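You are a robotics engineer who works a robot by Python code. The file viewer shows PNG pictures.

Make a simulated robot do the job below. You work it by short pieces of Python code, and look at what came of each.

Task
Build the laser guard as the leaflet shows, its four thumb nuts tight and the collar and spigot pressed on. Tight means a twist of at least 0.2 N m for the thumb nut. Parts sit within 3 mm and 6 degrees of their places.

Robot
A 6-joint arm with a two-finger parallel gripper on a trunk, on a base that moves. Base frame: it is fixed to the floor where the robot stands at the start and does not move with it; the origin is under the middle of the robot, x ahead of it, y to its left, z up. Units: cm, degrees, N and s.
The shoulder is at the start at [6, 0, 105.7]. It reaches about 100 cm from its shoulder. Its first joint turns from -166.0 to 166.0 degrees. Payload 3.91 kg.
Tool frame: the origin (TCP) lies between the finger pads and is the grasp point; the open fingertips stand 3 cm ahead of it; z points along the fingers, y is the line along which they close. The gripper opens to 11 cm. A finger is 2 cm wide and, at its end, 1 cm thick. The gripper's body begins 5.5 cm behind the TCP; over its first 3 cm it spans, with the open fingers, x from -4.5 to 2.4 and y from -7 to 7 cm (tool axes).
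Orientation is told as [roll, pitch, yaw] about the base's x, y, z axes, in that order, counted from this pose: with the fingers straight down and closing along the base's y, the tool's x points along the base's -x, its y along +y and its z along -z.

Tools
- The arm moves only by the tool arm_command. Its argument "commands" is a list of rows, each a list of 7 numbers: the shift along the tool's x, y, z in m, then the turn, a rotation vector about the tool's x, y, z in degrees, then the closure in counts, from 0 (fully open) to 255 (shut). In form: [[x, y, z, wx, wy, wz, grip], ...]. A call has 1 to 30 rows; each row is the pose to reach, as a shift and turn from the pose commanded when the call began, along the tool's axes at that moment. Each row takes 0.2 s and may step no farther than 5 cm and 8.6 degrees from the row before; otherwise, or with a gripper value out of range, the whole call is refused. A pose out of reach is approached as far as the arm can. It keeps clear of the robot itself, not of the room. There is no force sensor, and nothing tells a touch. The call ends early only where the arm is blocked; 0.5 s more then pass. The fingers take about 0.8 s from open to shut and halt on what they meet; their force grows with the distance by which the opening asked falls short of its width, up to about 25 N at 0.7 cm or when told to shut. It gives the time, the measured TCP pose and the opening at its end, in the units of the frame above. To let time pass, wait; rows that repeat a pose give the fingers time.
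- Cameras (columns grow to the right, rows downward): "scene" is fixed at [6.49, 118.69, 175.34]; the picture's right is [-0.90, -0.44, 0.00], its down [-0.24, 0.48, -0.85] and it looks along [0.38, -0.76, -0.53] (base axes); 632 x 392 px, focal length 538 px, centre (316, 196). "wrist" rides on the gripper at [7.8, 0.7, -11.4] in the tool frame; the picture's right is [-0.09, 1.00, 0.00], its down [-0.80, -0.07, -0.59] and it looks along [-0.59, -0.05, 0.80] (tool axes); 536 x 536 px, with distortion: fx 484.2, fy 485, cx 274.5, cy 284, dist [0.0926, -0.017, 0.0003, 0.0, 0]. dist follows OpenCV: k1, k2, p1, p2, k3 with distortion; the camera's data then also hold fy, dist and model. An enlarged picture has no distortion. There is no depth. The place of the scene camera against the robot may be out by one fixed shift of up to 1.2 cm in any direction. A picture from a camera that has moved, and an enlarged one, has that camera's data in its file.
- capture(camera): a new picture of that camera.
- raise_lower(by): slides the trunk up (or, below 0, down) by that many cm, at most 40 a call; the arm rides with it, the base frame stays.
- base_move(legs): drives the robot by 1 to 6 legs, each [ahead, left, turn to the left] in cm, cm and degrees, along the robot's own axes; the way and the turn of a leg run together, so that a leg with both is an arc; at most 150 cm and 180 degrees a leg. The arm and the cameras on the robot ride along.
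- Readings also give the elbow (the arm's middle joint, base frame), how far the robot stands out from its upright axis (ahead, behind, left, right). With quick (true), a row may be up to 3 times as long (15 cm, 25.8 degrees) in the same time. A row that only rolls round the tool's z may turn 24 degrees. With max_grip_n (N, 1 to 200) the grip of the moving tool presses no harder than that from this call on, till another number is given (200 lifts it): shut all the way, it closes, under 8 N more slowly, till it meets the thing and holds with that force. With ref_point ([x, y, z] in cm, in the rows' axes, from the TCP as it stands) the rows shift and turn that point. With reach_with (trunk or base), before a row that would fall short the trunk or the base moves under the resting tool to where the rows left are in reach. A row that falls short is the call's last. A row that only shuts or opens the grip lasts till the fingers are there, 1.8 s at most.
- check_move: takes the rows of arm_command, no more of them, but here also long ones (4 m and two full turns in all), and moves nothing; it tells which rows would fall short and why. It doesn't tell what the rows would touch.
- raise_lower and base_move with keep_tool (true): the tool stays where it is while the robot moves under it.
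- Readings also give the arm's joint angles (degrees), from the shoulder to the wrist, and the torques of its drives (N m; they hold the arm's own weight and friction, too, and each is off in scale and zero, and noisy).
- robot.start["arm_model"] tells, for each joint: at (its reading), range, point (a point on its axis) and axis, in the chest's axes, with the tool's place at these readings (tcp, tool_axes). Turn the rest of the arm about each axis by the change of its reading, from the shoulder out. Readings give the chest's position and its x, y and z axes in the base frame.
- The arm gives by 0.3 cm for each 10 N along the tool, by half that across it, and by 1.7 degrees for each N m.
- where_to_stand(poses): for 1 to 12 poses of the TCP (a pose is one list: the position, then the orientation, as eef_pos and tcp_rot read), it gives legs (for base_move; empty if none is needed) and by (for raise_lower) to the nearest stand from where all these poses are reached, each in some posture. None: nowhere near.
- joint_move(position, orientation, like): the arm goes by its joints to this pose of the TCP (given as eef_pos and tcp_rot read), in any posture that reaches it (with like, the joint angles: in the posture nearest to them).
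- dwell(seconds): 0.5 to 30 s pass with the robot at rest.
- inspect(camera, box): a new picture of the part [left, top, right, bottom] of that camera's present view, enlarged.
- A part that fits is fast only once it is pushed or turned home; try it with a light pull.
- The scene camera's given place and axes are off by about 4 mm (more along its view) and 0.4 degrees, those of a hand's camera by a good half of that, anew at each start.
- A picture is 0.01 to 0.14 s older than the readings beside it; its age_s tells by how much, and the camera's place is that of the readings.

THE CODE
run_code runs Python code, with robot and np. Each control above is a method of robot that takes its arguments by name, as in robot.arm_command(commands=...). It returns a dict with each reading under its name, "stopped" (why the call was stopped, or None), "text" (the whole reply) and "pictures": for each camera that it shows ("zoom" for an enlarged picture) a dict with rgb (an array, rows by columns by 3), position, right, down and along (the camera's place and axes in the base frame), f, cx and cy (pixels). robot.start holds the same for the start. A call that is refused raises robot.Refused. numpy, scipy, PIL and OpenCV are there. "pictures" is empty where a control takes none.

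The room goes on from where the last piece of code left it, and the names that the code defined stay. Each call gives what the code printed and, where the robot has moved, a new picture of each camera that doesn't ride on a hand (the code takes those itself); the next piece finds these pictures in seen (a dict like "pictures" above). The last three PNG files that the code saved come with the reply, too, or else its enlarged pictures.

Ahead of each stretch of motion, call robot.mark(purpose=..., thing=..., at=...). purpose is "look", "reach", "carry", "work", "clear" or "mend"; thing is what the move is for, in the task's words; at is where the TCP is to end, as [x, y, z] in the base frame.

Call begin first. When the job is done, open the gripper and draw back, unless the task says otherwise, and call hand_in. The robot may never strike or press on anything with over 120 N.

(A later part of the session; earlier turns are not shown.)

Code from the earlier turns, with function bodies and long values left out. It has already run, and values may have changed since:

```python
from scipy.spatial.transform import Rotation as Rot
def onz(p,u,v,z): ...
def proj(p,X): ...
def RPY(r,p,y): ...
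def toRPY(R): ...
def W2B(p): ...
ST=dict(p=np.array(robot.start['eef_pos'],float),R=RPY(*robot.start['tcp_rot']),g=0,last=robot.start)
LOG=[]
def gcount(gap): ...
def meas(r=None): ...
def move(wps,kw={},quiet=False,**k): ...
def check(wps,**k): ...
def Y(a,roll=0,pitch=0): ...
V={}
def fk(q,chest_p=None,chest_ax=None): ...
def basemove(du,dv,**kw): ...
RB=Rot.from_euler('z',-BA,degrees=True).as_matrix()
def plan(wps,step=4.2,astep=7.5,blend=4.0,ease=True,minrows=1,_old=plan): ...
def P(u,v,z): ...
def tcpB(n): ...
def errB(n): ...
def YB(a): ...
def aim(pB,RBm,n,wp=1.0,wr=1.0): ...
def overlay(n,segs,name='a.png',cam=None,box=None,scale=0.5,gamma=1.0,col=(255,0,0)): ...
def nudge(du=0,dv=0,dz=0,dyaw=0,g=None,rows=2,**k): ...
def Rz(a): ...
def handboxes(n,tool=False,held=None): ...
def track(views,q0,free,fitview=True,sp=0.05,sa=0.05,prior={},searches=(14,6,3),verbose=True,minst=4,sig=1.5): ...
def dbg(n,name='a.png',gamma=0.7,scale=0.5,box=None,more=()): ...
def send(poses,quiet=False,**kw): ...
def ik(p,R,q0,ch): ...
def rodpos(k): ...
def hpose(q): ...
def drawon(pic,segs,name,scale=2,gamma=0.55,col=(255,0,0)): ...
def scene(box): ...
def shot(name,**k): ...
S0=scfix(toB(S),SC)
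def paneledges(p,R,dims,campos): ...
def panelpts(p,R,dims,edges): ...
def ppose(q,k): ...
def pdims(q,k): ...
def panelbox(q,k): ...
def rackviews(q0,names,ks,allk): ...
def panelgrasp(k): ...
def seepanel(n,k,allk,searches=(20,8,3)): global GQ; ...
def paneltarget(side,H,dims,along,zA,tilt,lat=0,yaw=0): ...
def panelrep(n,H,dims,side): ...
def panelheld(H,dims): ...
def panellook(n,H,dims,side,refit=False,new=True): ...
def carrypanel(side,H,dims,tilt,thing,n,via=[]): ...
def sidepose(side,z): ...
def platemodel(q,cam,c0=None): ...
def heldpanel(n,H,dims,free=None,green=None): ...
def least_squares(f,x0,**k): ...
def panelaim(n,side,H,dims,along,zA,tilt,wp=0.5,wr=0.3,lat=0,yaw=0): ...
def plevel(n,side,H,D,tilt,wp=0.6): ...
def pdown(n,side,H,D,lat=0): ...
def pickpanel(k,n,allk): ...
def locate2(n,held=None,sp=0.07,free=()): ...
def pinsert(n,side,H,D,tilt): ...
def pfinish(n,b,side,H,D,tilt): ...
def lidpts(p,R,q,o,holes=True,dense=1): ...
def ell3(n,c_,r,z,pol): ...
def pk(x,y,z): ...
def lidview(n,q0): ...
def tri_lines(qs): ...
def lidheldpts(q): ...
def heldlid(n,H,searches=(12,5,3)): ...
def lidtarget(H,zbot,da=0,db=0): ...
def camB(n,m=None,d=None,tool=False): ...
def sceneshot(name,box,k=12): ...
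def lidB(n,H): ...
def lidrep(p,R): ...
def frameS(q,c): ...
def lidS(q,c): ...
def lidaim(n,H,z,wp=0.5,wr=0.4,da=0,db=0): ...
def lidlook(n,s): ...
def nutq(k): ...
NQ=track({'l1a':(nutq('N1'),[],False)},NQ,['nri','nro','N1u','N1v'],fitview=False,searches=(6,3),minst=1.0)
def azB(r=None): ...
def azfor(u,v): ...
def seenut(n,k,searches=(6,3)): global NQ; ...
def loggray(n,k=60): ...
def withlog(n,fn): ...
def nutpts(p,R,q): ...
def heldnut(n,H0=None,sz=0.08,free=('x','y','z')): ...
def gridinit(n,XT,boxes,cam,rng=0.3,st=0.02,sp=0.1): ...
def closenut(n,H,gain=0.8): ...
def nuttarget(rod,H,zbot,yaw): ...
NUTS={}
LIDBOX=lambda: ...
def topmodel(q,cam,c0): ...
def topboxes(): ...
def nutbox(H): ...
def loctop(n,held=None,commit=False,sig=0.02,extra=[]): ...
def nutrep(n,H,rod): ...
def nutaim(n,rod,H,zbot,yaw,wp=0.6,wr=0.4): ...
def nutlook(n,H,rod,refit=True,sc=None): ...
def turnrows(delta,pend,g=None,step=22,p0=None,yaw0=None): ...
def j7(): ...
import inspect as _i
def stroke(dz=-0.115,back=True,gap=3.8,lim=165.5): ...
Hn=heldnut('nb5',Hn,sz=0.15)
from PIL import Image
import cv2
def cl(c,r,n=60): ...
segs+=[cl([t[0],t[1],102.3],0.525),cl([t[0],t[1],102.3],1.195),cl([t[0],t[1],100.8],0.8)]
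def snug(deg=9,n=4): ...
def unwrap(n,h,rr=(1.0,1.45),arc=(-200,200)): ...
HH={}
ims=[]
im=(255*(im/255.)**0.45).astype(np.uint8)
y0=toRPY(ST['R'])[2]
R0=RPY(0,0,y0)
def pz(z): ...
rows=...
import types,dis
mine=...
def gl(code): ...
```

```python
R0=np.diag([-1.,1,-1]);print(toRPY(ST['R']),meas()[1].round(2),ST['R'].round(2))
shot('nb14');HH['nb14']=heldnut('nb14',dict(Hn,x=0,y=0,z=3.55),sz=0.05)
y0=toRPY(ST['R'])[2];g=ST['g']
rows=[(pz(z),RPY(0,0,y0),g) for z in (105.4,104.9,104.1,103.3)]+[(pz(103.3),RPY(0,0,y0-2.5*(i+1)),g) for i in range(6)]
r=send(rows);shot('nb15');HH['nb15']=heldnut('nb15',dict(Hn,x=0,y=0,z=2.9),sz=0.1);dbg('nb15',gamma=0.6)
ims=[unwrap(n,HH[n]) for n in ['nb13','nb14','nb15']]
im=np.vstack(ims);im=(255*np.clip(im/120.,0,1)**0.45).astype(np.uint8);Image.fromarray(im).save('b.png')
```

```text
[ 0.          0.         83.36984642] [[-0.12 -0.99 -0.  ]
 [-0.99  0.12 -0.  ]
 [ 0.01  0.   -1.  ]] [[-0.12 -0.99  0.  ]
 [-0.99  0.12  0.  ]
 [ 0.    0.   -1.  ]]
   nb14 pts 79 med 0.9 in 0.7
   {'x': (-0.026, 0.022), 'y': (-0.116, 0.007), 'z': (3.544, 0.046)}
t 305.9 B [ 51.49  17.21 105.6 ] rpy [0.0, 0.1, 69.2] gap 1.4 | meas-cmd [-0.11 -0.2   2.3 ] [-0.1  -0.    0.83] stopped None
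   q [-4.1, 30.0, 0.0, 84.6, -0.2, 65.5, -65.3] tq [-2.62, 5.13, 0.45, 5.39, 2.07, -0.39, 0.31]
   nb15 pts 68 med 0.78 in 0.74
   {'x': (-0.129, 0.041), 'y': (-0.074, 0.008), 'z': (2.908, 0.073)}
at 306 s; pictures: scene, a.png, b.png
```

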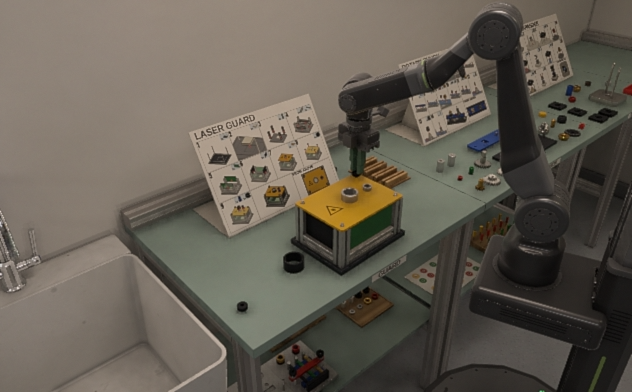

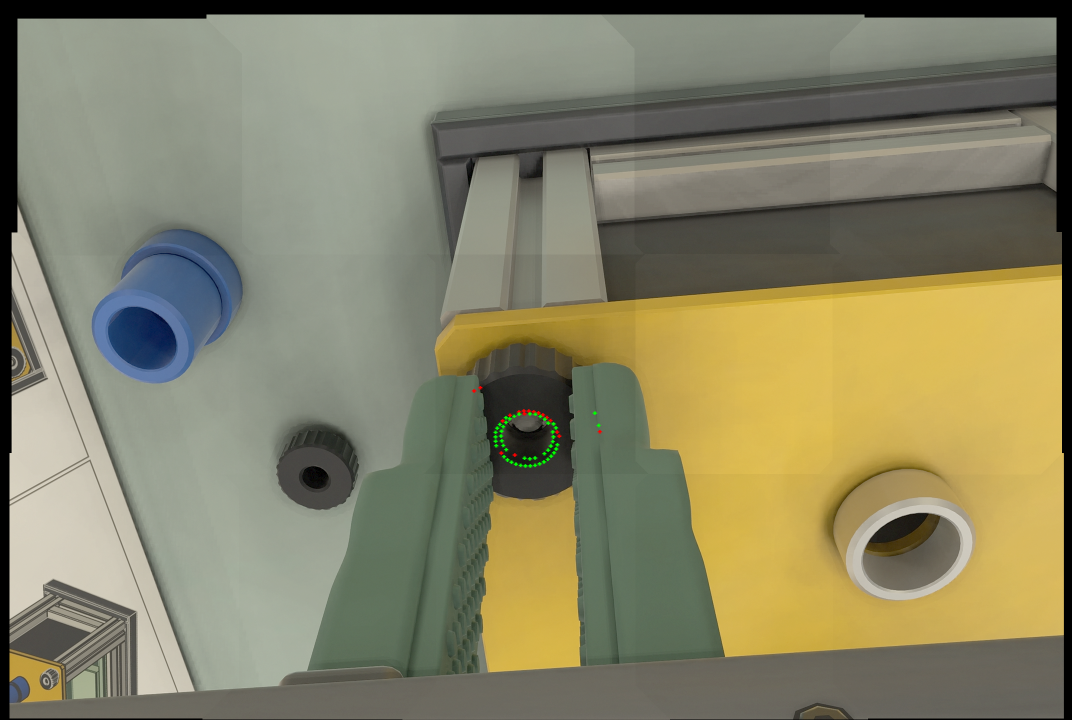

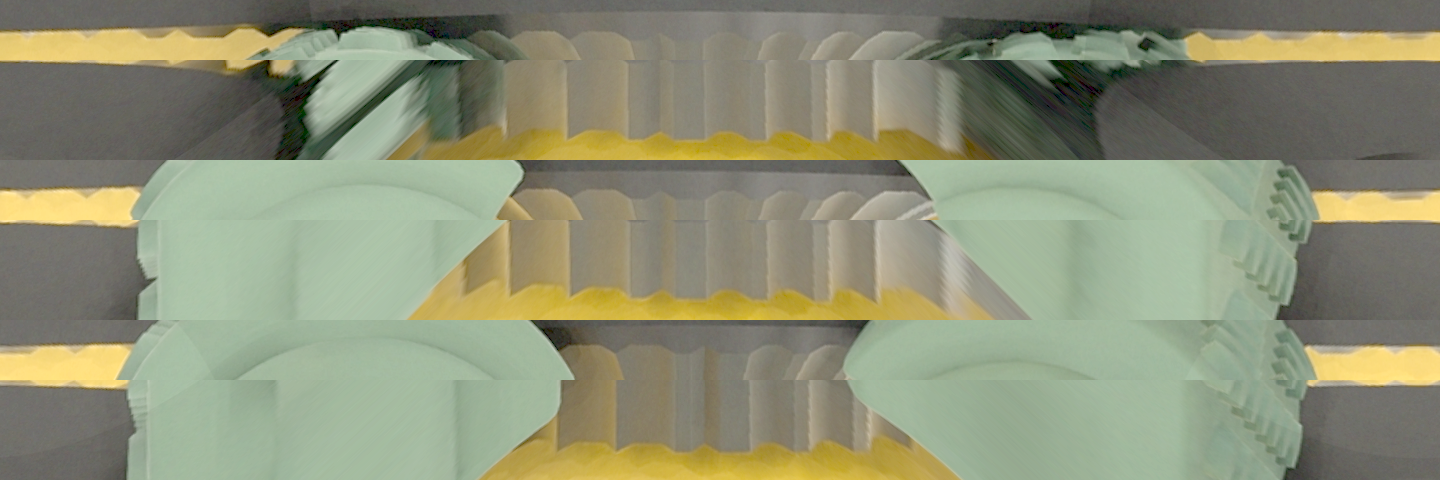

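```python
y0=toRPY(ST['R'])[2];g=ST['g']
rows=[(pz(z),RPY(0,0,y0),g) for z in (102.8,102.3)]+[(pz(102.3),RPY(0,0,y0-2.5*(i+1)),g) for i in range(6)]
r=send(rows);shot('nb16');HH['nb16']=heldnut('nb16',dict(Hn,x=0,y=0,z=2.95),sz=0.03);dbg('nb16',gamma=0.6)
ims=[unwrap(n,HH[n]) for n in ['nb14','nb15','nb16']]
im=np.vstack(ims);im=(255*np.clip(im/120.,0,1)**0.45).astype(np.uint8);Image.fromarray(im).save('b.png')
```

```text
STOPPED time: 306.8
eef_pos: [54.64, -2.95, 105.55]
tcp_rot: [0.0, 0.1, 69.2]
finger_gap: 1.35
joint angles: [-4.0, 29.7, 0.0, 84.4, -0.2, 65.7, -65.3]
joint torques: [-1.66, -8.65, 0.58, -4.24, -0.33, 0.35, 0.11]
elbow: [23.18, 1.66, 145.33]
joints allow a turn about the tool's z of: [230.0, -100.0]
trunk travel left (down, up): [-47.2, 6.8]
robot x, y, heading: [0.33, 0.55, -0.3]
stands out: [60.3, 28.0, 28.0, 28.0]
chest position: [0.33, 0.58, 105.61]
chest axes: [[1.0, -0.0038, -0.0008], [0.0038, 1.0, 0.0001], [0.0008, -0.0002, 1.0]]
stopped in row 3: the arm was blocked; the commanded pose is now the measured one
t 306.8 B [ 51.95  17.19 105.55] rpy [0.0, 0.1, 69.2] gap 1.35 | meas-cmd [ 0.35 -0.22  3.25] [-0.1   0.01 15.83] stopped stopped in row 3: the arm was blocked; the commanded pose is now the measured one
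   q [-4.0, 29.7, 0.0, 84.4, -0.2, 65.7, -65.3] tq [-1.66, -8.65, 0.58, -4.24, -0.33, 0.35, 0.11]
Traceback (most recent call last):
  File "code151", line 3, in <module>
    r=send(rows);shot('nb16');HH['nb16']=heldnut('nb16',dict(Hn,x=0,y=0,z=2.95),sz=0.03);dbg('nb16',gamma=0.6)
  File "code36", line 4, in send
    prev=(ST['p'].copy(),ST['R'].copy());r=_send0(poses,quiet=quiet,**kw);LOG[-1]['path']=[prev]+[(p,R) for p,R,g in poses];return r
                                           ~~~~~~^^^^^^^^^^^^^^^^^^^^^^^^
  File "code11", line 45, in send
    print('STOPPED',r['text']);report(r);ST['p'],ST['R']=meas(r);raise RuntimeError('stopped')
                                                                 ^^^^^^^^^^^^^^^^^^^^^^^^^^^^^
RuntimeError: stopped
at 307 s; pictures: scene
```

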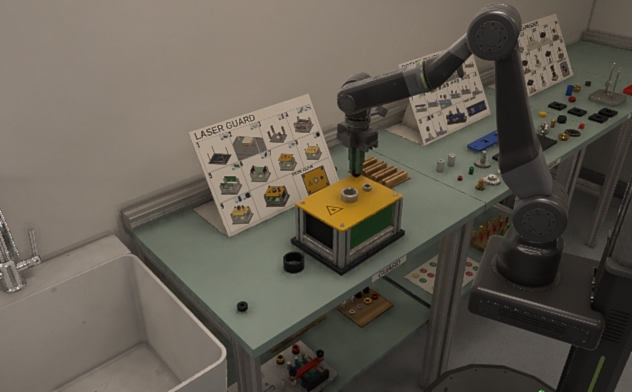

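```python
shot('nb16');HH['nb16']=heldnut('nb16',dict(Hn,x=0,y=0,z=2.95),sz=0.03);m=[V['nb16']['dbg']]
NUTS['BR']=1
loctop('nb16',nutbox(HH['nb16']));print(errB('nb16')[0]);dbg('nb16',gamma=0.6,more=m)
c=proj(S0,rodpos('BR'))[0];Zs=scene([c[0]-26,c[1]-12,c[0]+30,c[1]+24]);drawon(Zs,segs,'b.png',gamma=0.5,scale=2)
```

```text
nb16 pts 34 med 0.9 in 0.56
   {'x': (-0.115, 0.017), 'y': (0.297, 0.007), 'z': (2.949, 0.03)}
   nb16 pts 97 med 0.26 in 0.97 d [-0.049  0.006 -0.081  0.    -0.005 -0.007] +- [0.021 0.021 0.014]
   {'lda': (0.057, 0.019), 'ldb': (0.018, 0.019), 'la': (0.073, 0.053)}
[-0.1362543   0.076001   -0.05424939]
at 307 s; pictures: a.png, b.png
```

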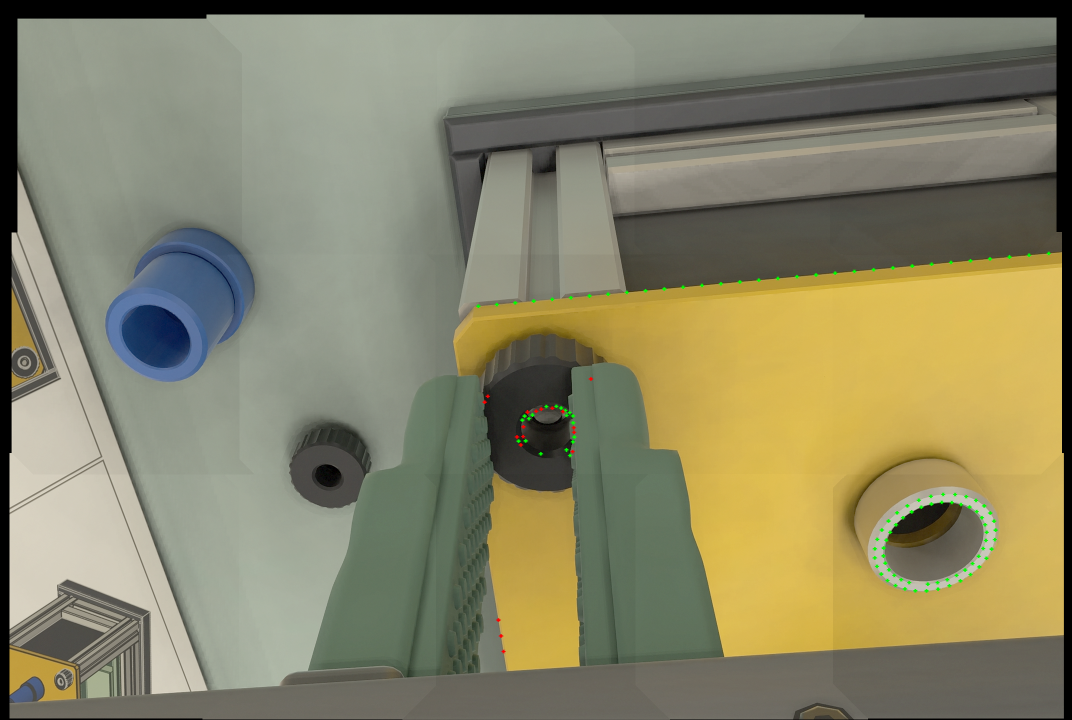

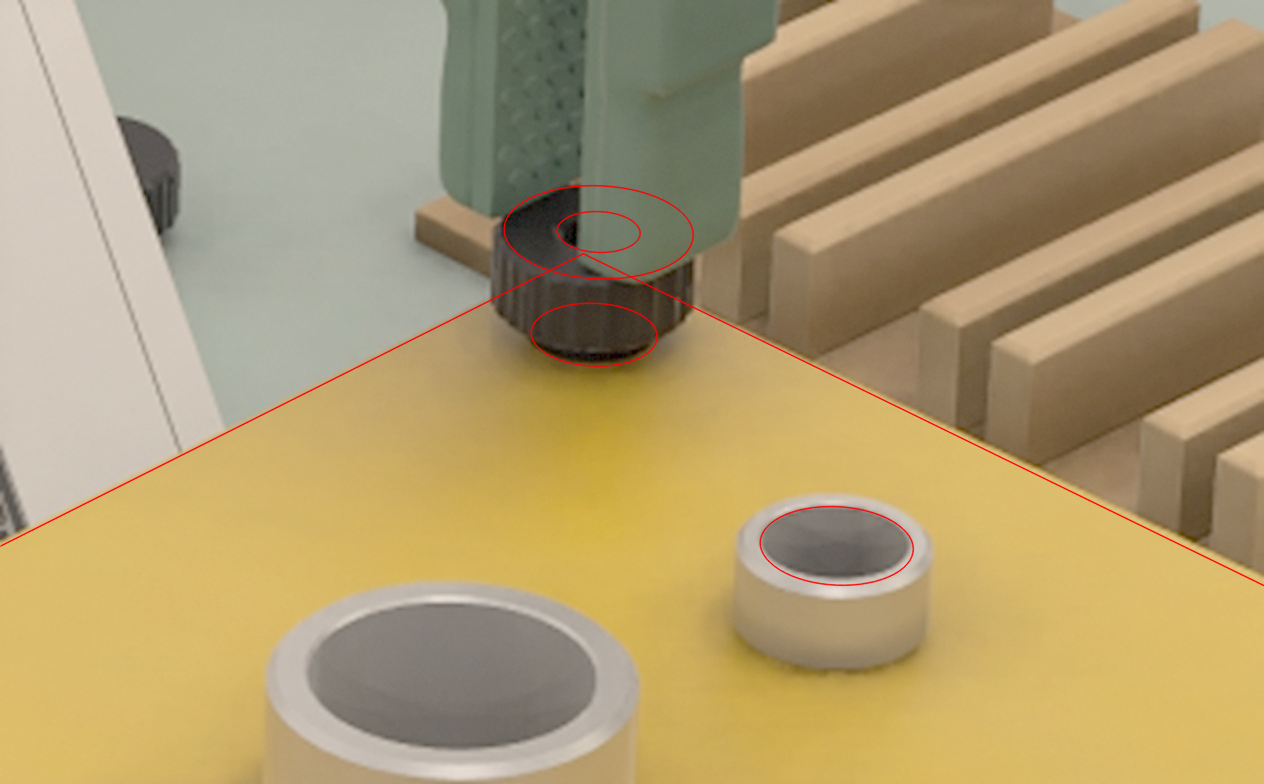

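```python
y0=toRPY(ST['R'])[2];g=gcount(1.8);ST['R']
def pz(z): return P(51.65,17.47,z)
rows=[(pz(105.9),RPY(0,0,y0),g)]*2+[(pz(z),RPY(0,0,y0),g) for z in (105.5,104.8,103.8,102.95)]+[(pz(102.95),RPY(0,0,y0-3*(i+1)),g) for i in range(6)]
r=send(rows);shot('nb17');HH['nb17']=heldnut('nb17',dict(Hn,x=0,y=0,z=2.95),sz=0.03);dbg('nb17',gamma=0.6)
ims=[unwrap(n,HH[n]) for n in ['nb14','nb15','nb17']]
im=np.vstack(ims);im=(255*np.clip(im/120.,0,1)**0.45).astype(np.uint8);Image.fromarray(im).save('b.png')
```

```text
STOPPED time: 308.6
eef_pos: [54.63, -2.51, 105.64]
tcp_rot: [-0.9, 0.1, 68.6]
finger_gap: 1.85
joint angles: [-4.7, 29.6, 0.0, 84.7, -0.6, 65.1, -63.9]
joint torques: [-0.98, -8.14, 0.62, -4.21, -0.33, 0.2, 0.07]
elbow: [22.93, 1.61, 145.51]
joints allow a turn about the tool's z of: [230.0, -100.0]
trunk travel left (down, up): [-47.3, 6.7]
robot x, y, heading: [0.33, 0.54, -0.3]
stands out: [60.4, 28.0, 28.0, 28.0]
chest position: [0.34, 0.59, 105.59]
chest axes: [[1.0, -0.004, -0.0008], [0.004, 1.0, 0.0], [0.0008, 0.0, 1.0]]
stopped in row 8: the arm was blocked; the commanded pose is now the measured one
t 308.6 B [ 51.78  17.6  105.64] rpy [-0.9, 0.1, 68.6] gap 1.85 | meas-cmd [0.13 0.13 2.69] [-0.24 -0.88 17.4 ] stopped stopped in row 8: the arm was blocked; the commanded pose is now the measured one
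   q [-4.7, 29.6, 0.0, 84.7, -0.6, 65.1, -63.9] tq [-0.98, -8.14, 0.62, -4.21, -0.33, 0.2, 0.07]
Traceback (most recent call last):
  File "code153", line 4, in <module>
    r=send(rows);shot('nb17');HH['nb17']=heldnut('nb17',dict(Hn,x=0,y=0,z=2.95),sz=0.03);dbg('nb17',gamma=0.6)
  File "code36", line 4, in send
    prev=(ST['p'].copy(),ST['R'].copy());r=_send0(poses,quiet=quiet,**kw);LOG[-1]['path']=[prev]+[(p,R) for p,R,g in poses];return r
                                           ~~~~~~^^^^^^^^^^^^^^^^^^^^^^^^
  File "code11", line 45, in send
    print('STOPPED',r['text']);report(r);ST['p'],ST['R']=meas(r);raise RuntimeError('stopped')
                                                                 ^^^^^^^^^^^^^^^^^^^^^^^^^^^^^
RuntimeError: stopped
at 309 s; pictures: scene
```

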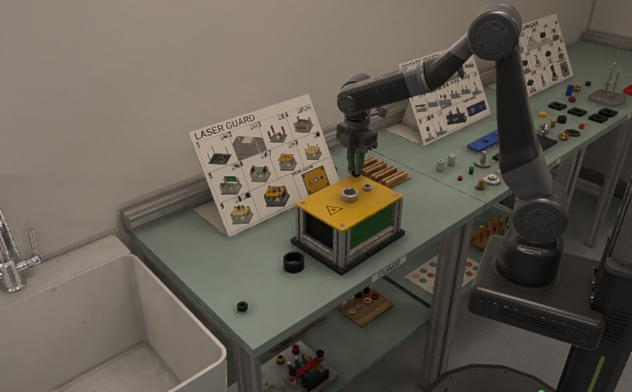

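```python
y0=toRPY(ST['R'])[2];g=gcount(1.8)
rows=[(pz(105.85),RPY(0,0,y0),g)]+[(pz(z),RPY(0,0,y0),g) for z in (105.5,104.9,104.1,103.3)]+[(pz(103.3),RPY(0,0,y0-3*(i+1)),g) for i in range(6)]
r=send(rows);shot('nb17');HH['nb17']=heldnut('nb17',dict(Hn,x=0,y=0,z=2.95),sz=0.03);dbg('nb17',gamma=0.6)
ims=[unwrap(n,HH[n]) for n in ['nb14','nb15','nb17']]
im=np.vstack(ims);im=(255*np.clip(im/120.,0,1)**0.45).astype(np.uint8);Image.fromarray(im).save('b.png')
```

```text
STOPPED time: 310.4
eef_pos: [54.93, -2.43, 105.75]
tcp_rot: [-0.3, 0.2, 68.6]
finger_gap: 1.77
joint angles: [-4.5, 30.0, 0.0, 84.0, -0.2, 65.7, -64.2]
joint torques: [-1.32, -8.0, 0.69, -3.82, -0.31, 0.32, 0.07]
elbow: [23.37, 1.65, 145.32]
joints allow a turn about the tool's z of: [230.0, -100.0]
trunk travel left (down, up): [-47.3, 6.7]
robot x, y, heading: [0.31, 0.54, -0.3]
stands out: [60.7, 28.0, 28.0, 28.0]
chest position: [0.31, 0.59, 105.62]
chest axes: [[1.0, -0.004, -0.0007], [0.004, 1.0, 0.0], [0.0007, 0.0, 1.0]]
stopped in row 7: the arm was blocked; the commanded pose is now the measured one
t 310.4 B [ 52.03  17.78 105.75] rpy [-0.3, 0.2, 68.6] gap 1.77 | meas-cmd [0.38 0.31 2.45] [-0.25 -0.27 18.  ] stopped stopped in row 7: the arm was blocked; the commanded pose is now the measured one
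   q [-4.5, 30.0, 0.0, 84.0, -0.2, 65.7, -64.2] tq [-1.32, -8.0, 0.69, -3.82, -0.31, 0.32, 0.07]
Traceback (most recent call last):
  File "code154", line 3, in <module>
    r=send(rows);shot('nb17');HH['nb17']=heldnut('nb17',dict(Hn,x=0,y=0,z=2.95),sz=0.03);dbg('nb17',gamma=0.6)
  File "code36", line 4, in send
    prev=(ST['p'].copy(),ST['R'].copy());r=_send0(poses,quiet=quiet,**kw);LOG[-1]['path']=[prev]+[(p,R) for p,R,g in poses];return r
                                           ~~~~~~^^^^^^^^^^^^^^^^^^^^^^^^
  File "code11", line 45, in send
    print('STOPPED',r['text']);report(r);ST['p'],ST['R']=meas(r);raise RuntimeError('stopped')
                                                                 ^^^^^^^^^^^^^^^^^^^^^^^^^^^^^
RuntimeError: stopped
at 310 s; pictures: scene
```

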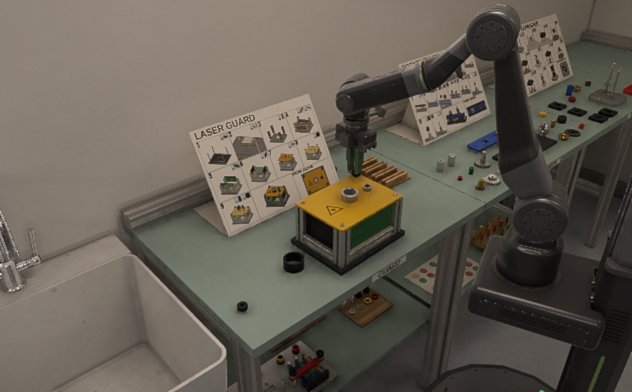

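```python
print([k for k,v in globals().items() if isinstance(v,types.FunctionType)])
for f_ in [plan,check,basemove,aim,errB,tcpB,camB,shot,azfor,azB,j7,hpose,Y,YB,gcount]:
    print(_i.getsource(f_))
print(robot.start['arm_model'])
print(sorted({tuple(np.round(W2B(np.r_[l['r']['robot x, y, heading'][:2],0])[:2],0)) for l in LOG}))
print(list(V.keys()))
```

```text
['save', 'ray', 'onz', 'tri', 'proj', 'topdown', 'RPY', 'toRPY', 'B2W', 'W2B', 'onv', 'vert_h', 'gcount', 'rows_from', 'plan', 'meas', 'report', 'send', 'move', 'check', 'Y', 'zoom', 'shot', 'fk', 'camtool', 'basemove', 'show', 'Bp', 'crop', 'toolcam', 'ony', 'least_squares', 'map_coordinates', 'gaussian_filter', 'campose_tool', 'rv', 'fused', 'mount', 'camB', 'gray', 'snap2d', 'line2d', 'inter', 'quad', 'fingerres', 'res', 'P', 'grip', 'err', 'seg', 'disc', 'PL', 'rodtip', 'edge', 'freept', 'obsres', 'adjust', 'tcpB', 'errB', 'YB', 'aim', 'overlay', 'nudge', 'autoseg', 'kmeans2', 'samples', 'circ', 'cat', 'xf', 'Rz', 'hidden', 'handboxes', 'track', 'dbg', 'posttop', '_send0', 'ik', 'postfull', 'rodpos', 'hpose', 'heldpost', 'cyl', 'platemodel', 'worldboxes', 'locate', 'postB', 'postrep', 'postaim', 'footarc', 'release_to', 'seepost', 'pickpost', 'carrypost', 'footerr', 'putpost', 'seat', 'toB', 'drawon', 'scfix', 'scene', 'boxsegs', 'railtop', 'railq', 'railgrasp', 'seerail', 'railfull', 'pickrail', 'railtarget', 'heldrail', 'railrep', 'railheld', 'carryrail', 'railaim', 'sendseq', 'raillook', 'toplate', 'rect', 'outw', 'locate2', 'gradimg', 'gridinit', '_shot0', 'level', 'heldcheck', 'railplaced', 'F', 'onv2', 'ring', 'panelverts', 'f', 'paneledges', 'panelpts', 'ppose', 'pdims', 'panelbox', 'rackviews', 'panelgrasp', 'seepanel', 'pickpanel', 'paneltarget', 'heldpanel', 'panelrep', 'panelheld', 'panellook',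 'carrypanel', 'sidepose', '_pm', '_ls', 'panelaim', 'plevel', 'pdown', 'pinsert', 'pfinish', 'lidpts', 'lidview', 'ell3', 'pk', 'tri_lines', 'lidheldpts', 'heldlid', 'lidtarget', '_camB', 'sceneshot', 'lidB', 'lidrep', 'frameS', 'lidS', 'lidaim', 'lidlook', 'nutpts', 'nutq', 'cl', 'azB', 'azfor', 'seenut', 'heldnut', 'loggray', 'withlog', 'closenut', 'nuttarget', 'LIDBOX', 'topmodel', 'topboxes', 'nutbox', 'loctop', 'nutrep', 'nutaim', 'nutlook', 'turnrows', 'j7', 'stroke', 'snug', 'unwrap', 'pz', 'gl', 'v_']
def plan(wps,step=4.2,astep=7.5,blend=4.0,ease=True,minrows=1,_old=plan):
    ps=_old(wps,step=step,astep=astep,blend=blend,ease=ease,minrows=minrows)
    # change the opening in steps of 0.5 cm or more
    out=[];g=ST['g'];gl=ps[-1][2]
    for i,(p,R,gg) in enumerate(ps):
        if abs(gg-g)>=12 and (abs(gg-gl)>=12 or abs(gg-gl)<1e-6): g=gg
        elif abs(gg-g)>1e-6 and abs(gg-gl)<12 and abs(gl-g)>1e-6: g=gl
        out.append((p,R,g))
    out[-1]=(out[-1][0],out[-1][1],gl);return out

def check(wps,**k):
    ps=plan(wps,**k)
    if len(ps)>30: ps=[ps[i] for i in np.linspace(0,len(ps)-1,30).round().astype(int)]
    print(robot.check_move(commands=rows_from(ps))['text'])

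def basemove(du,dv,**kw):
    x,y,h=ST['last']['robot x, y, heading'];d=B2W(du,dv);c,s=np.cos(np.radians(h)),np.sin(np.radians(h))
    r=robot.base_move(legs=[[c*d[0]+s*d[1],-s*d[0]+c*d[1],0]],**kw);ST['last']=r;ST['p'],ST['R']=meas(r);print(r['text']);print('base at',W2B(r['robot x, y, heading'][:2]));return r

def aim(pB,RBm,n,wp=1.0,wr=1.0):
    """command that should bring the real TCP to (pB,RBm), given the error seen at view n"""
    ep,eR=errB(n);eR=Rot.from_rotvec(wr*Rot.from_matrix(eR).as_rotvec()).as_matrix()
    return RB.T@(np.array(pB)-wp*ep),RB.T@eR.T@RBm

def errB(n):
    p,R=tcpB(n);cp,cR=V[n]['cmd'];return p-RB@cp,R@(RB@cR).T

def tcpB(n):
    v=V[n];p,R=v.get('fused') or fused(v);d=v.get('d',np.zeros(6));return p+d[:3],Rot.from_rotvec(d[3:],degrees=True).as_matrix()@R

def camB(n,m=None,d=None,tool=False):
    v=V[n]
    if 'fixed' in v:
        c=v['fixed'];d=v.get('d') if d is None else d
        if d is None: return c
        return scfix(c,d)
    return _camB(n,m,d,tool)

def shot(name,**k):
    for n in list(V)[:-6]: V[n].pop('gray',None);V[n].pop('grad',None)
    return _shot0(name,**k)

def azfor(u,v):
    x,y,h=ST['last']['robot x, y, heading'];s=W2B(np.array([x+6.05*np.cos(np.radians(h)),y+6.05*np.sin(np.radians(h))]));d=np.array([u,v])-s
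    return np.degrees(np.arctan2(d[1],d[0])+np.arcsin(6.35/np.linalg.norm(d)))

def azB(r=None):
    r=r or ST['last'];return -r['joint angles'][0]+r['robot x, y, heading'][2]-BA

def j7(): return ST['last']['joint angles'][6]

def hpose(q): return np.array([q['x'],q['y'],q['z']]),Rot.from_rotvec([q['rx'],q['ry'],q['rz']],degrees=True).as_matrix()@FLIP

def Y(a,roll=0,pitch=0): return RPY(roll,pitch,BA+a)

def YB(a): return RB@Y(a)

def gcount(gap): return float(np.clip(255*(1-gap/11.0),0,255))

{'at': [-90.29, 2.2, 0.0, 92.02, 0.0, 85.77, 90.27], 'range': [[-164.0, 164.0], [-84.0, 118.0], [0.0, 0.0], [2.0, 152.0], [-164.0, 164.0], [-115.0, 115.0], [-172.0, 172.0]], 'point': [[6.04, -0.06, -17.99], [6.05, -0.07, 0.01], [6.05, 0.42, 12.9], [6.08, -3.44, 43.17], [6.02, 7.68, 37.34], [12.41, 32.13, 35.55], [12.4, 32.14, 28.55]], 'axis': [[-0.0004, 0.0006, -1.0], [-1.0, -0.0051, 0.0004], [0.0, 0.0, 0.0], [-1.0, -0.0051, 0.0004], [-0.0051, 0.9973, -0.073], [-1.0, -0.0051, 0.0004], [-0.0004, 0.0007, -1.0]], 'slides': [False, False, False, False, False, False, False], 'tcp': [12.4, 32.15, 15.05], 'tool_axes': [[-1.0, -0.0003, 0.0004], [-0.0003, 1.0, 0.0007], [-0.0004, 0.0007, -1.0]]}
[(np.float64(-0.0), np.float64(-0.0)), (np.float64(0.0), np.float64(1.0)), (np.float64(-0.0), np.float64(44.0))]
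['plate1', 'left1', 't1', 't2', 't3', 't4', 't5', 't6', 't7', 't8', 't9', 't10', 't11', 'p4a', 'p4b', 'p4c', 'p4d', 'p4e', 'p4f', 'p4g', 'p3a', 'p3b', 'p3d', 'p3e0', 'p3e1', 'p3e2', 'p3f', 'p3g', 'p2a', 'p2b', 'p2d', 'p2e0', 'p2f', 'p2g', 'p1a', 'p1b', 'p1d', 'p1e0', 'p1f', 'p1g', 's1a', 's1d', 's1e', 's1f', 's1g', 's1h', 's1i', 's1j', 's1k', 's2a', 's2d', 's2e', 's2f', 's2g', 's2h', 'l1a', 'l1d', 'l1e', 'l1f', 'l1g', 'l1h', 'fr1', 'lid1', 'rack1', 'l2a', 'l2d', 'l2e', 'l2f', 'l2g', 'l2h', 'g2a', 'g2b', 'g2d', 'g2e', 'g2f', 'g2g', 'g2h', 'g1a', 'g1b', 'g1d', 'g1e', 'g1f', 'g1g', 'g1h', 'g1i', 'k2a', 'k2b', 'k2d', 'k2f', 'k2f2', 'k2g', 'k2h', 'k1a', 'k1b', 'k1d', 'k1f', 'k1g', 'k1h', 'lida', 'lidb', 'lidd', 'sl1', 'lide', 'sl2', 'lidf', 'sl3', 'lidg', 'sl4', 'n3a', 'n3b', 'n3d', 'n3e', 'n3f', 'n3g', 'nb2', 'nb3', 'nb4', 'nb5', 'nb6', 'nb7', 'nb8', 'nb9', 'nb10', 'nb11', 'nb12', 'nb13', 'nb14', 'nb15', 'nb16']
at 310 s; pictures: none, as the robot has not moved
```

```python
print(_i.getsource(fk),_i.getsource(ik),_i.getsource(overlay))
edgeL=np.array([[66.5,8.5,87.8],[80.2,8.5,114.5]])
c=proj(S0,np.array([73,8.5,101.]))[0];Zs=scene([c[0]-70,c[1]-62,c[0]+70,c[1]+62]);drawon(Zs,[edgeL,cl([74.33,3.79,89.3],1.25)],'b.png',gamma=0.6,scale=2)
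for n in V:
    if 'fixed' in V[n]: continue
    try: cam=camB(n)
    except Exception as e: continue
    uv=proj(cam,np.array([[68,8.5,90.7],[74.3,3.8,89.3]]));sh=V[n]['big']['rgb'].shape if isinstance(V[n].get('big'),dict) else None
    if sh and (uv[:,0]>30).all() and (uv[:,0]<sh[1]-30).all() and (uv[:,1]>30).all() and (uv[:,1]<1250).all(): print(n,np.round(cam['position'],0),np.round(uv).tolist())
```

```text
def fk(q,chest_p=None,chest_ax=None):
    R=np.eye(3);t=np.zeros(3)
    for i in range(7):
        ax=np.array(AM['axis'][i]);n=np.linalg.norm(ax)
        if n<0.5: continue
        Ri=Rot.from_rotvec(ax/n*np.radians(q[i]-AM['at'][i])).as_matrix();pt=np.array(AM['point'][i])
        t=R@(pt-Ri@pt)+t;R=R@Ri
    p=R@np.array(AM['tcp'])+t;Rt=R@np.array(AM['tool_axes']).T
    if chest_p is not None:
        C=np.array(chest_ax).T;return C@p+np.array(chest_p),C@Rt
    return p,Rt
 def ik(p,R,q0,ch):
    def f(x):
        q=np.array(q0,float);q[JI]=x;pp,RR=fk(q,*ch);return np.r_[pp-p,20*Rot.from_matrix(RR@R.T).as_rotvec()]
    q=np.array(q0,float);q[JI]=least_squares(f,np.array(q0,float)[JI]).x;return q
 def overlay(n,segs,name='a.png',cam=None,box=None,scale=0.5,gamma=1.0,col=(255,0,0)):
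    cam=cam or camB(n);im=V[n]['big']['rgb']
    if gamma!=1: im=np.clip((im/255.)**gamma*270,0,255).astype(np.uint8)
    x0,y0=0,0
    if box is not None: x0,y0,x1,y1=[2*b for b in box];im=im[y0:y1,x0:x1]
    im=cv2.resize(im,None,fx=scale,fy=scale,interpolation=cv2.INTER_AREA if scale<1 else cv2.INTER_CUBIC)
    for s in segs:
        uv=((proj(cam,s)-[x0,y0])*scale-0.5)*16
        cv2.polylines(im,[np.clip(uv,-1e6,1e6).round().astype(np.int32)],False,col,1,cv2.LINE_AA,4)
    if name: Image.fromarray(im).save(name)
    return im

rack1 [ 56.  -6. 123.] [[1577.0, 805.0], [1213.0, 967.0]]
at 310 s; pictures: b.png
```

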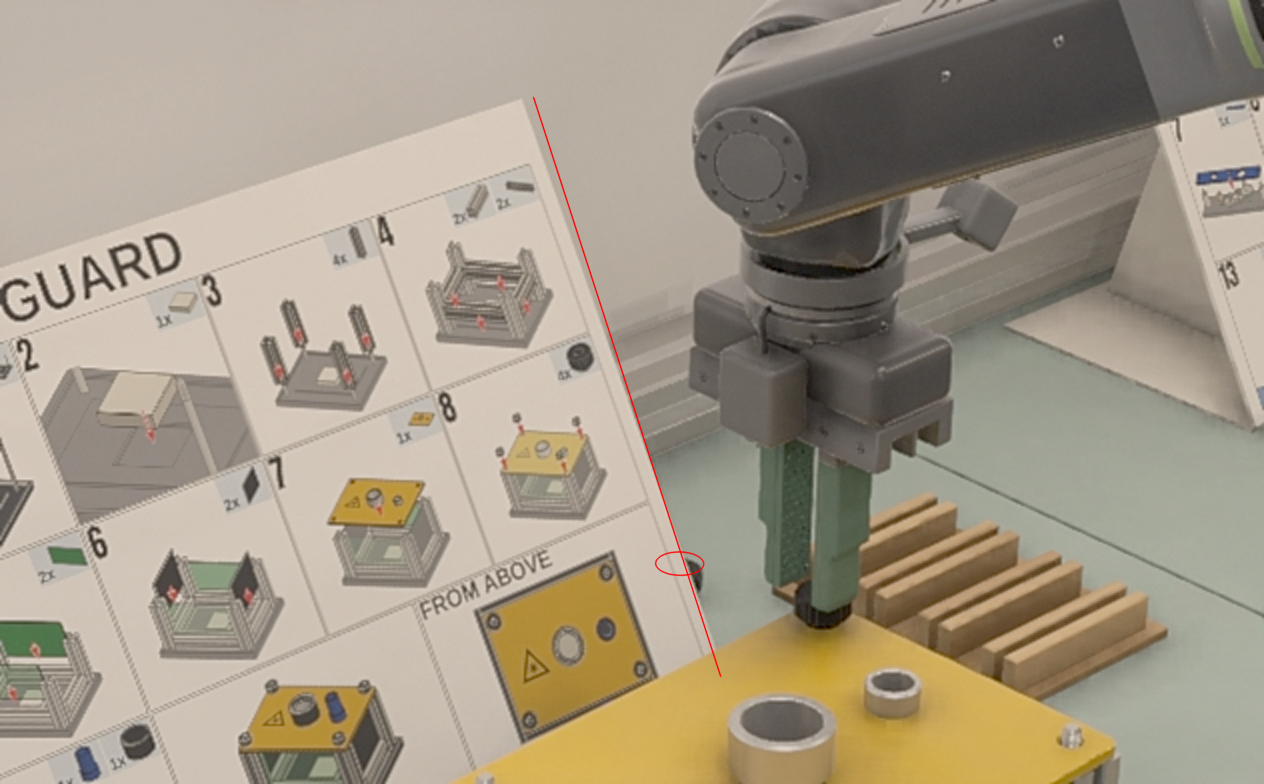

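```python
overlay('rack1',[edgeL,cl([74.33,3.79,89.3],1.25),np.array([[66.5,8.5,87.8],[85,8.5,87.8]])],gamma=0.6,scale=0.6)
AMp=np.array(robot.start['arm_model']['point']);AMa=np.array(robot.start['arm_model']['axis']);AMq=np.array(robot.start['arm_model']['at'])
def linkT(q,upto):
    R=np.eye(3);t=np.zeros(3)
    for i in range(upto):
        ax=AMa[i];n_=np.linalg.norm(ax)
        if n_<0.5: continue
        Ri=Rot.from_rotvec(ax/n_*np.radians(q[i]-AMq[i])).as_matrix();t=R@(AMp[i]-Ri@AMp[i])+t;R=R@Ri
    return R,t
def armpts(pw,Rw,q0):
    r_=ST['last'];ch=(r_['chest position'],r_['chest axes']);q=ik(pw,Rw,q0,ch);C=np.array(ch[1]).T
    R_,t_=linkT(q,5)
    # forearm end: along the 6th axis, from the tool axis to 9.7 cm aside; forearm back toward the elbow
    loc=[AMp[5]+[-s,0,0] for s in np.linspace(-3,9.7,12)]
    fa=np.array([RB@(C@(R_@l+t_)+ch[0]) for l in loc])
    return q,fa
def leafdist(X):
    X=np.atleast_2d(X);d=np.array([13.7,26.7])/30.01;rel=X[:,[0,2]]-[66.5,87.8]
    front=rel@np.array([-d[1],d[0]]);along=rel@d
    a=np.maximum(front,0);b_=np.maximum(8.5-X[:,1],0);c_=np.maximum(X[:,2]-114.5,0)
    return np.sqrt(a**2+b_**2+c_**2)
BODY=np.array([[x_,y_,z_] for x_ in (-4.5,-2,2.4) for y_ in (-7,-3,0,3,7) for z_ in (-5.5,-8.5,-12)]+[[x_,y_,3] for x_ in(-1,1) for y_ in (-3.5,3.5)])
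def tilted(t_,yaw=90): return Rot.from_rotvec([t_,0,0],degrees=True).as_matrix()@YB(yaw)
for t_ in (0,8,12,15,18):
    Rb=tilted(t_);pb=np.array([74.33,3.79,88.95])-Rb@[0,0,2.2]
    q,fa=armpts(RB.T@pb,RB.T@Rb,ST['last']['joint angles'])
    print(t_,np.round(pb,2),np.round(q),'forearm',round(leafdist(fa).min()-3.1,2),np.round(fa[-1],1),'body',round(leafdist(BODY@Rb.T+pb).min(),2),'tip low',round(min((Rb@[s,0,3.15])[2] for s in (-1,1))+pb[2]-87.8,2),'cam',np.round(Rb@[7.8,0.7,-11.4]+pb,1))
```

```text
0 [74.33  3.79 91.15] [ 15.  64.   0.  47.  -0.  69. -84.] forearm 1.26 [ 73.3  13.4 111.6] body 0.21 tip low 0.2 cam [ 73.6  -4.  102.6]
8 [74.33  3.48 91.13] [ 18.  64.   0.  46.   8.  70. -89.] forearm 1.27 [ 74.2  10.2 112.8] body 1.33 tip low 0.07 cam [ 73.6  -5.8 101.3]
12 [74.33  3.33 91.1 ] [ 19.  64.   0.  45.  13.  71. -92.] forearm 1.18 [ 74.7   8.5 113.2] body 1.91 tip low 0.01 cam [ 73.6  -6.7 100.6]
15 [74.33  3.22 91.08] [ 20.  64.   0.  44.  16.  72. -94.] forearm 1.17 [ 75.    7.3 113.4] body 2.36 tip low -0.03 cam [ 73.6  -7.3 100.1]
18 [74.33  3.11 91.04] [ 21.  64.   0.  44.  19.  72. -96.] forearm 1.53 [ 75.3   5.9 113.5] body 2.81 tip low -0.06 cam [73.6 -7.8 99.5]
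at 310 s; pictures: a.png
```

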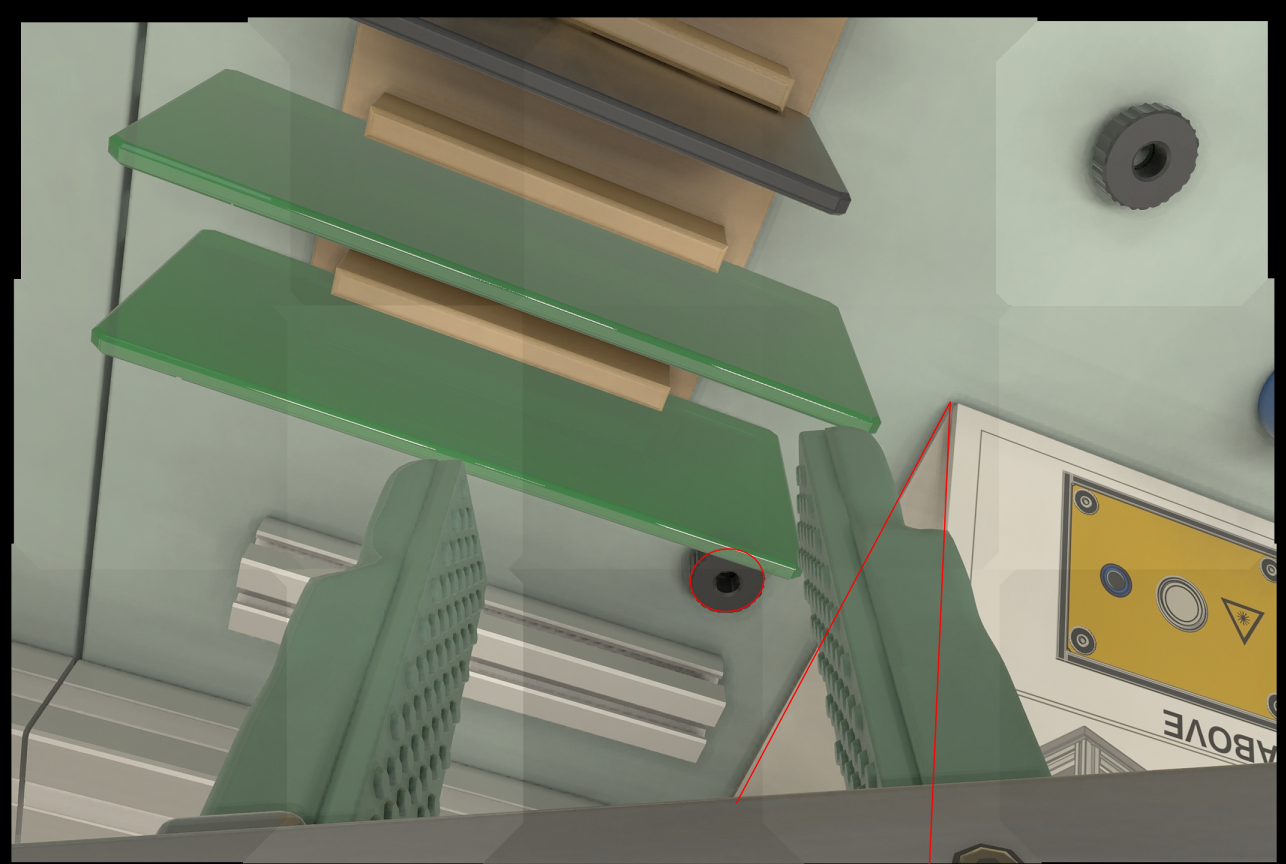

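```python
def tiltx(t_,yaw):
    Rb=YB(yaw);ax=Rb[:,0];return Rot.from_rotvec(np.cross([0,0,1],ax)*t_,degrees=True).as_matrix()@Rb   # wrist leans toward the camera side
BODY2=np.array([[x_,y_,z_] for x_ in (-4.6,) for y_ in (-2.6,0,2.6) for z_ in (-5.5,-8.5,-12)]+[[x_,y_,z_] for x_ in (-2.6,2.6) for y_ in (-7,-3,3,7) for z_ in (-5.5,-8.5,-12)]+[[x_,y_,3] for x_ in(-1,1) for y_ in (-3.5,3.5)]+[[x_,y_,z_] for x_ in (7,10.5) for y_ in (-2,3.5) for z_ in (-10.7,-15)])
for t_,yw in ((9,90),(9,80),(9,72),(11,75)):
    Rb=tiltx(t_,yw);pb=np.array([74.33,3.79,89.3])-Rb@[0,0,2.1]
    q,fa=armpts(RB.T@pb,RB.T@Rb,ST['last']['joint angles'])
    print(t_,yw,np.round(pb,2),np.round(q),'forearm',round(leafdist(fa).min()-3.1,2),'box',round(leafdist(BODY@Rb.T+pb).min(),2),'T',round(leafdist(BODY2@Rb.T+pb).min(),2),'tip low',round(min((Rb@[s,0,3.15])[2] for s in (-1,1))+pb[2]-87.8,2))
R4=tiltx(9,80);G4=np.array([74.33,3.79,89.3])-R4@[0,0,2.1]
wps=[(P(52.0,17.6,108.5),None,None),(P(66,3.0,106),RB.T@R4,gcount(4.2)),(RB.T@(G4-R4@[0,0,6.5]),None,None)]
def pathclear(ps):
    q=ST['last']['joint angles'];out=[]
    for p_,R_,g_ in ps:
        q,fa=armpts(p_,R_,q);out.append((round(leafdist(fa).min()-3.1,1),round(leafdist(BODY2@(RB@R_).T+RB@p_).min(),1)))
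    print(out)
pathclear(plan(wps,blend=5));check(wps,blend=5)
```

```text
9 90 [74.33  3.46 91.37] [ 18.  64.   0.  45.  10.  71. -90.] forearm 1.39 box 1.45 T 1.36 tip low 0.31
9 80 [74.27  3.47 91.37] [ 18.  63.   0.  47.   9.  68. -80.] forearm 1.92 box 0.98 T 0.96 tip low 0.31
9 72 [74.23  3.48 91.37] [ 18.  62.   0.  49.   9.  66. -72.] forearm 2.33 box 0.69 T 0.72 tip low 0.31
11 75 [74.23  3.4  91.36] [ 18.  62.   0.  48.  11.  66. -77.] forearm 2.27 box 1.07 T 1.08 tip low 0.28
[(np.float64(30.2), np.float64(17.5)), (np.float64(28.6), np.float64(15.4)), (np.float64(26.2), np.float64(12.8)), (np.float64(24.1), np.float64(10.2)), (np.float64(22.4), np.float64(7.7)), (np.float64(19.9), np.float64(5.8)), (np.float64(16.0), np.float64(4.8)), (np.float64(11.6), np.float64(3.3)), (np.float64(8.0), np.float64(2.7)), (np.float64(6.4), np.float64(2.4))]
every row is in reach
at 310 s; pictures: scene
```

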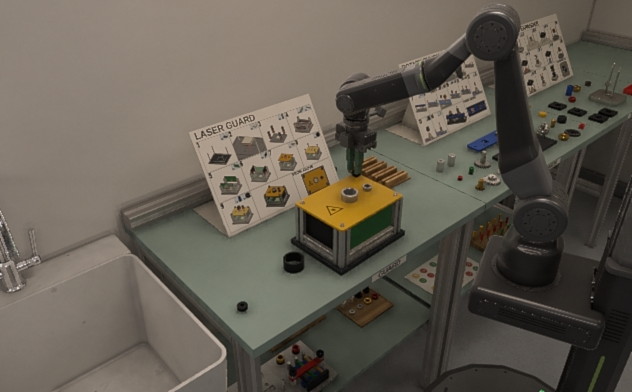

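```python
R4=tiltx(10,86);G4=np.array([74.33,3.79,89.3])-R4@[0,0,2.1]
robot.mark(purpose='reach',thing='thumb nut',at=(RB.T@G4).tolist())
wps=[(P(52.0,17.7,108.8),None,None),(P(66,3.0,106),RB.T@R4,gcount(4.2)),(RB.T@(G4-R4@[0,0,6.0]),None,None)]
r=move(wps,blend=4);shot('n4a');seenut('n4a','N4');print(errB('n4a'))
c=proj(S0,np.array([73,6,101.]))[0];Zs=scene([c[0]-70,c[1]-62,c[0]+70,c[1]+62]);drawon(Zs,[],'b.png',gamma=0.6,scale=2)
```

```text
t 313.3 B [74.13  2.23 96.82] rpy [0.0, -10.1, 64.4] gap 4.11 | meas-cmd [-0.11 -0.16 -0.46] [ 0.1  -0.01 -0.2 ] stopped None
   q [19.4, 59.1, 0.0, 45.0, 10.4, 74.9, -86.6] tq [-1.23, -18.34, 0.88, -6.65, -0.68, 0.14, 0.08]
   n4a pts 31 med 0.65 in 0.74
   {'N4u': (74.445, 0.009), 'N4v': (4.109, 0.009)}
(array([-0.15874698, -0.22428372, -0.40726865]), array([[ 0.99999362,  0.00356309,  0.00026827],
       [-0.00356265,  0.99999235, -0.00161273],
       [-0.00027401,  0.00161176,  0.99999866]]))
at 313 s; pictures: scene, a.png, b.png
```

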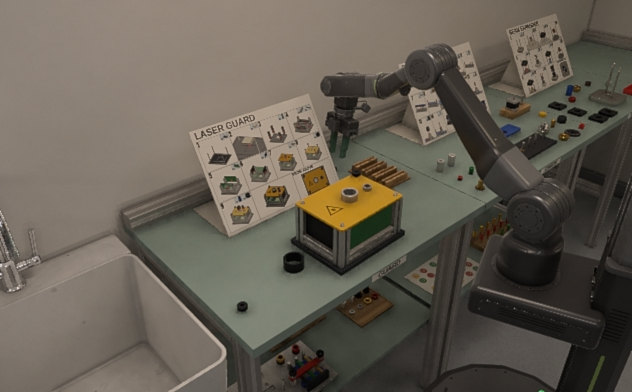

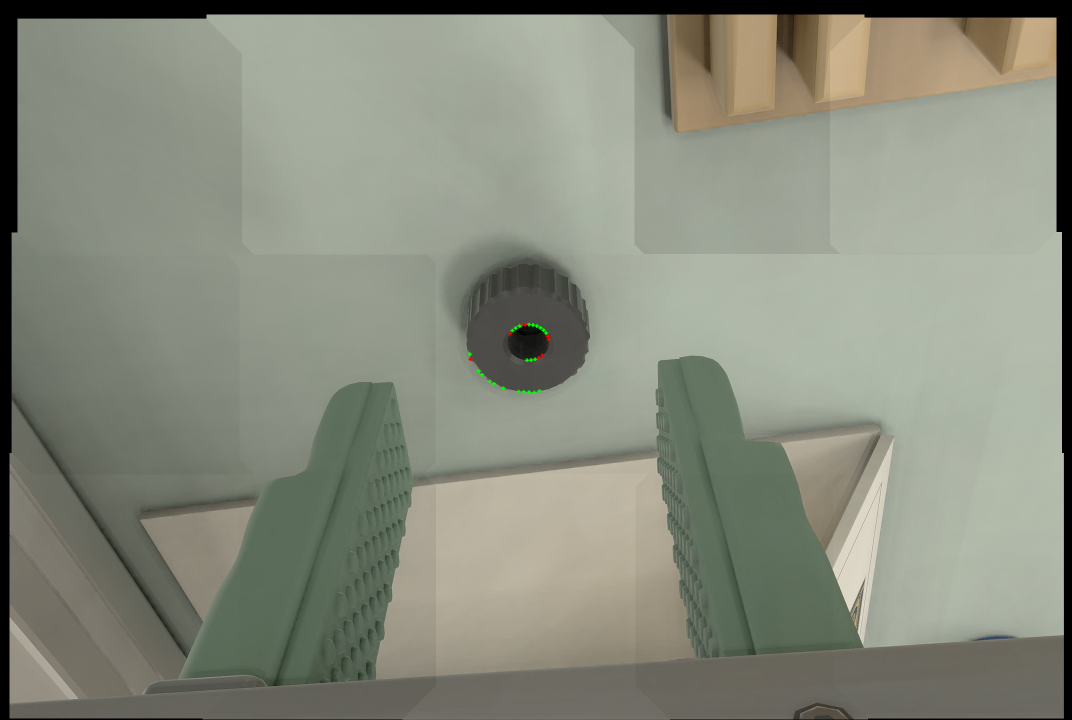

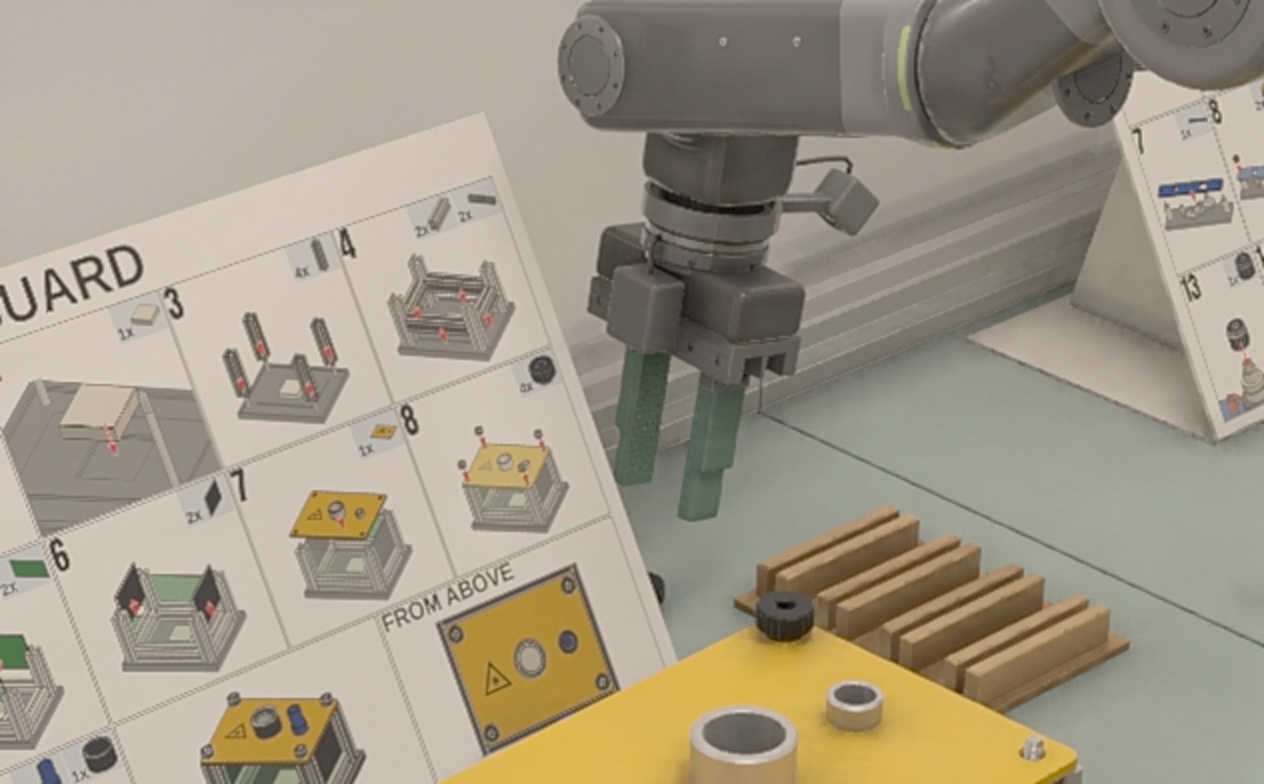

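```python
cam=camB('n4a')
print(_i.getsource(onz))
print([np.round(onz(cam,(2*a,2*b_),87.8),2) for a,b_ in ((880,428),(893,436),(140,517),(680,131))])
def nutptsY(p_,q,cam):
    d=cam['position']-p_;return nutpts(p_,Rz(np.degrees(np.arctan2(d[1],d[0]))),q)
def seenut(n,k,searches=(6,3)):
    global NQ
    c0=camB(n);f=lambda q,c:nutptsY(np.array([q[k+'u'],q[k+'v'],q['nz']]),q,c0);hb=handboxes(n)
    def run():
        global NQ
        d=gridinit(n,f(NQ,None),hb,c0,rng=0.5,sp=0.25);NQ[k+'u']-=d[0];NQ[k+'v']-=d[1]
        return track({n:(f,hb,False)},NQ,[k+'u',k+'v'],fitview=False,searches=searches,minst=0.6)
    NQ=withlog(n,run);dbg(n,gamma=0.55)
seenut('n4a','N4')
```

```text
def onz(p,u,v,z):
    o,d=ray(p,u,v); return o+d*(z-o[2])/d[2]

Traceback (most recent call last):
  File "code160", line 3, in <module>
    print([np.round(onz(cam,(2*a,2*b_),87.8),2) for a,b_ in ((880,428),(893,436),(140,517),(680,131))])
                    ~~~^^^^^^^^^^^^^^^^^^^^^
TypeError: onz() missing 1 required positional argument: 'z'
at 313 s; pictures: none, as the robot has not moved
```

```python
print([np.round(onz(cam,2*a,2*b_,87.8),2) for a,b_ in ((880,428),(893,436),(140,517),(680,131))])
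def nutptsY(p_,q,cam):
    d=cam['position']-p_;return nutpts(p_,Rz(np.degrees(np.arctan2(d[1],d[0]))),q)
def seenut(n,k,searches=(6,3)):
    global NQ
    c0=camB(n);f=lambda q,c:nutptsY(np.array([q[k+'u'],q[k+'v'],q['nz']]),q,c0);hb=handboxes(n)
    def run():
        global NQ
        d=gridinit(n,f(NQ,None),hb,c0,rng=0.5,sp=0.25);NQ[k+'u']-=d[0];NQ[k+'v']-=d[1]
        return track({n:(f,hb,False)},NQ,[k+'u',k+'v'],fitview=False,searches=searches,minst=0.6)
    NQ=withlog(n,run);dbg(n,gamma=0.55)
seenut('n4a','N4')
```

```text
[array([66.43,  8.93, 87.8 ]), array([66.09,  9.24, 87.8 ]), array([85.64,  8.56, 87.8 ]), array([70.85,  0.85, 87.8 ])]
   n4a pts 76 med 0.22 in 0.97
   {'N4u': (74.393, 0.005), 'N4v': (4.097, 0.005)}
at 313 s; pictures: a.png
```

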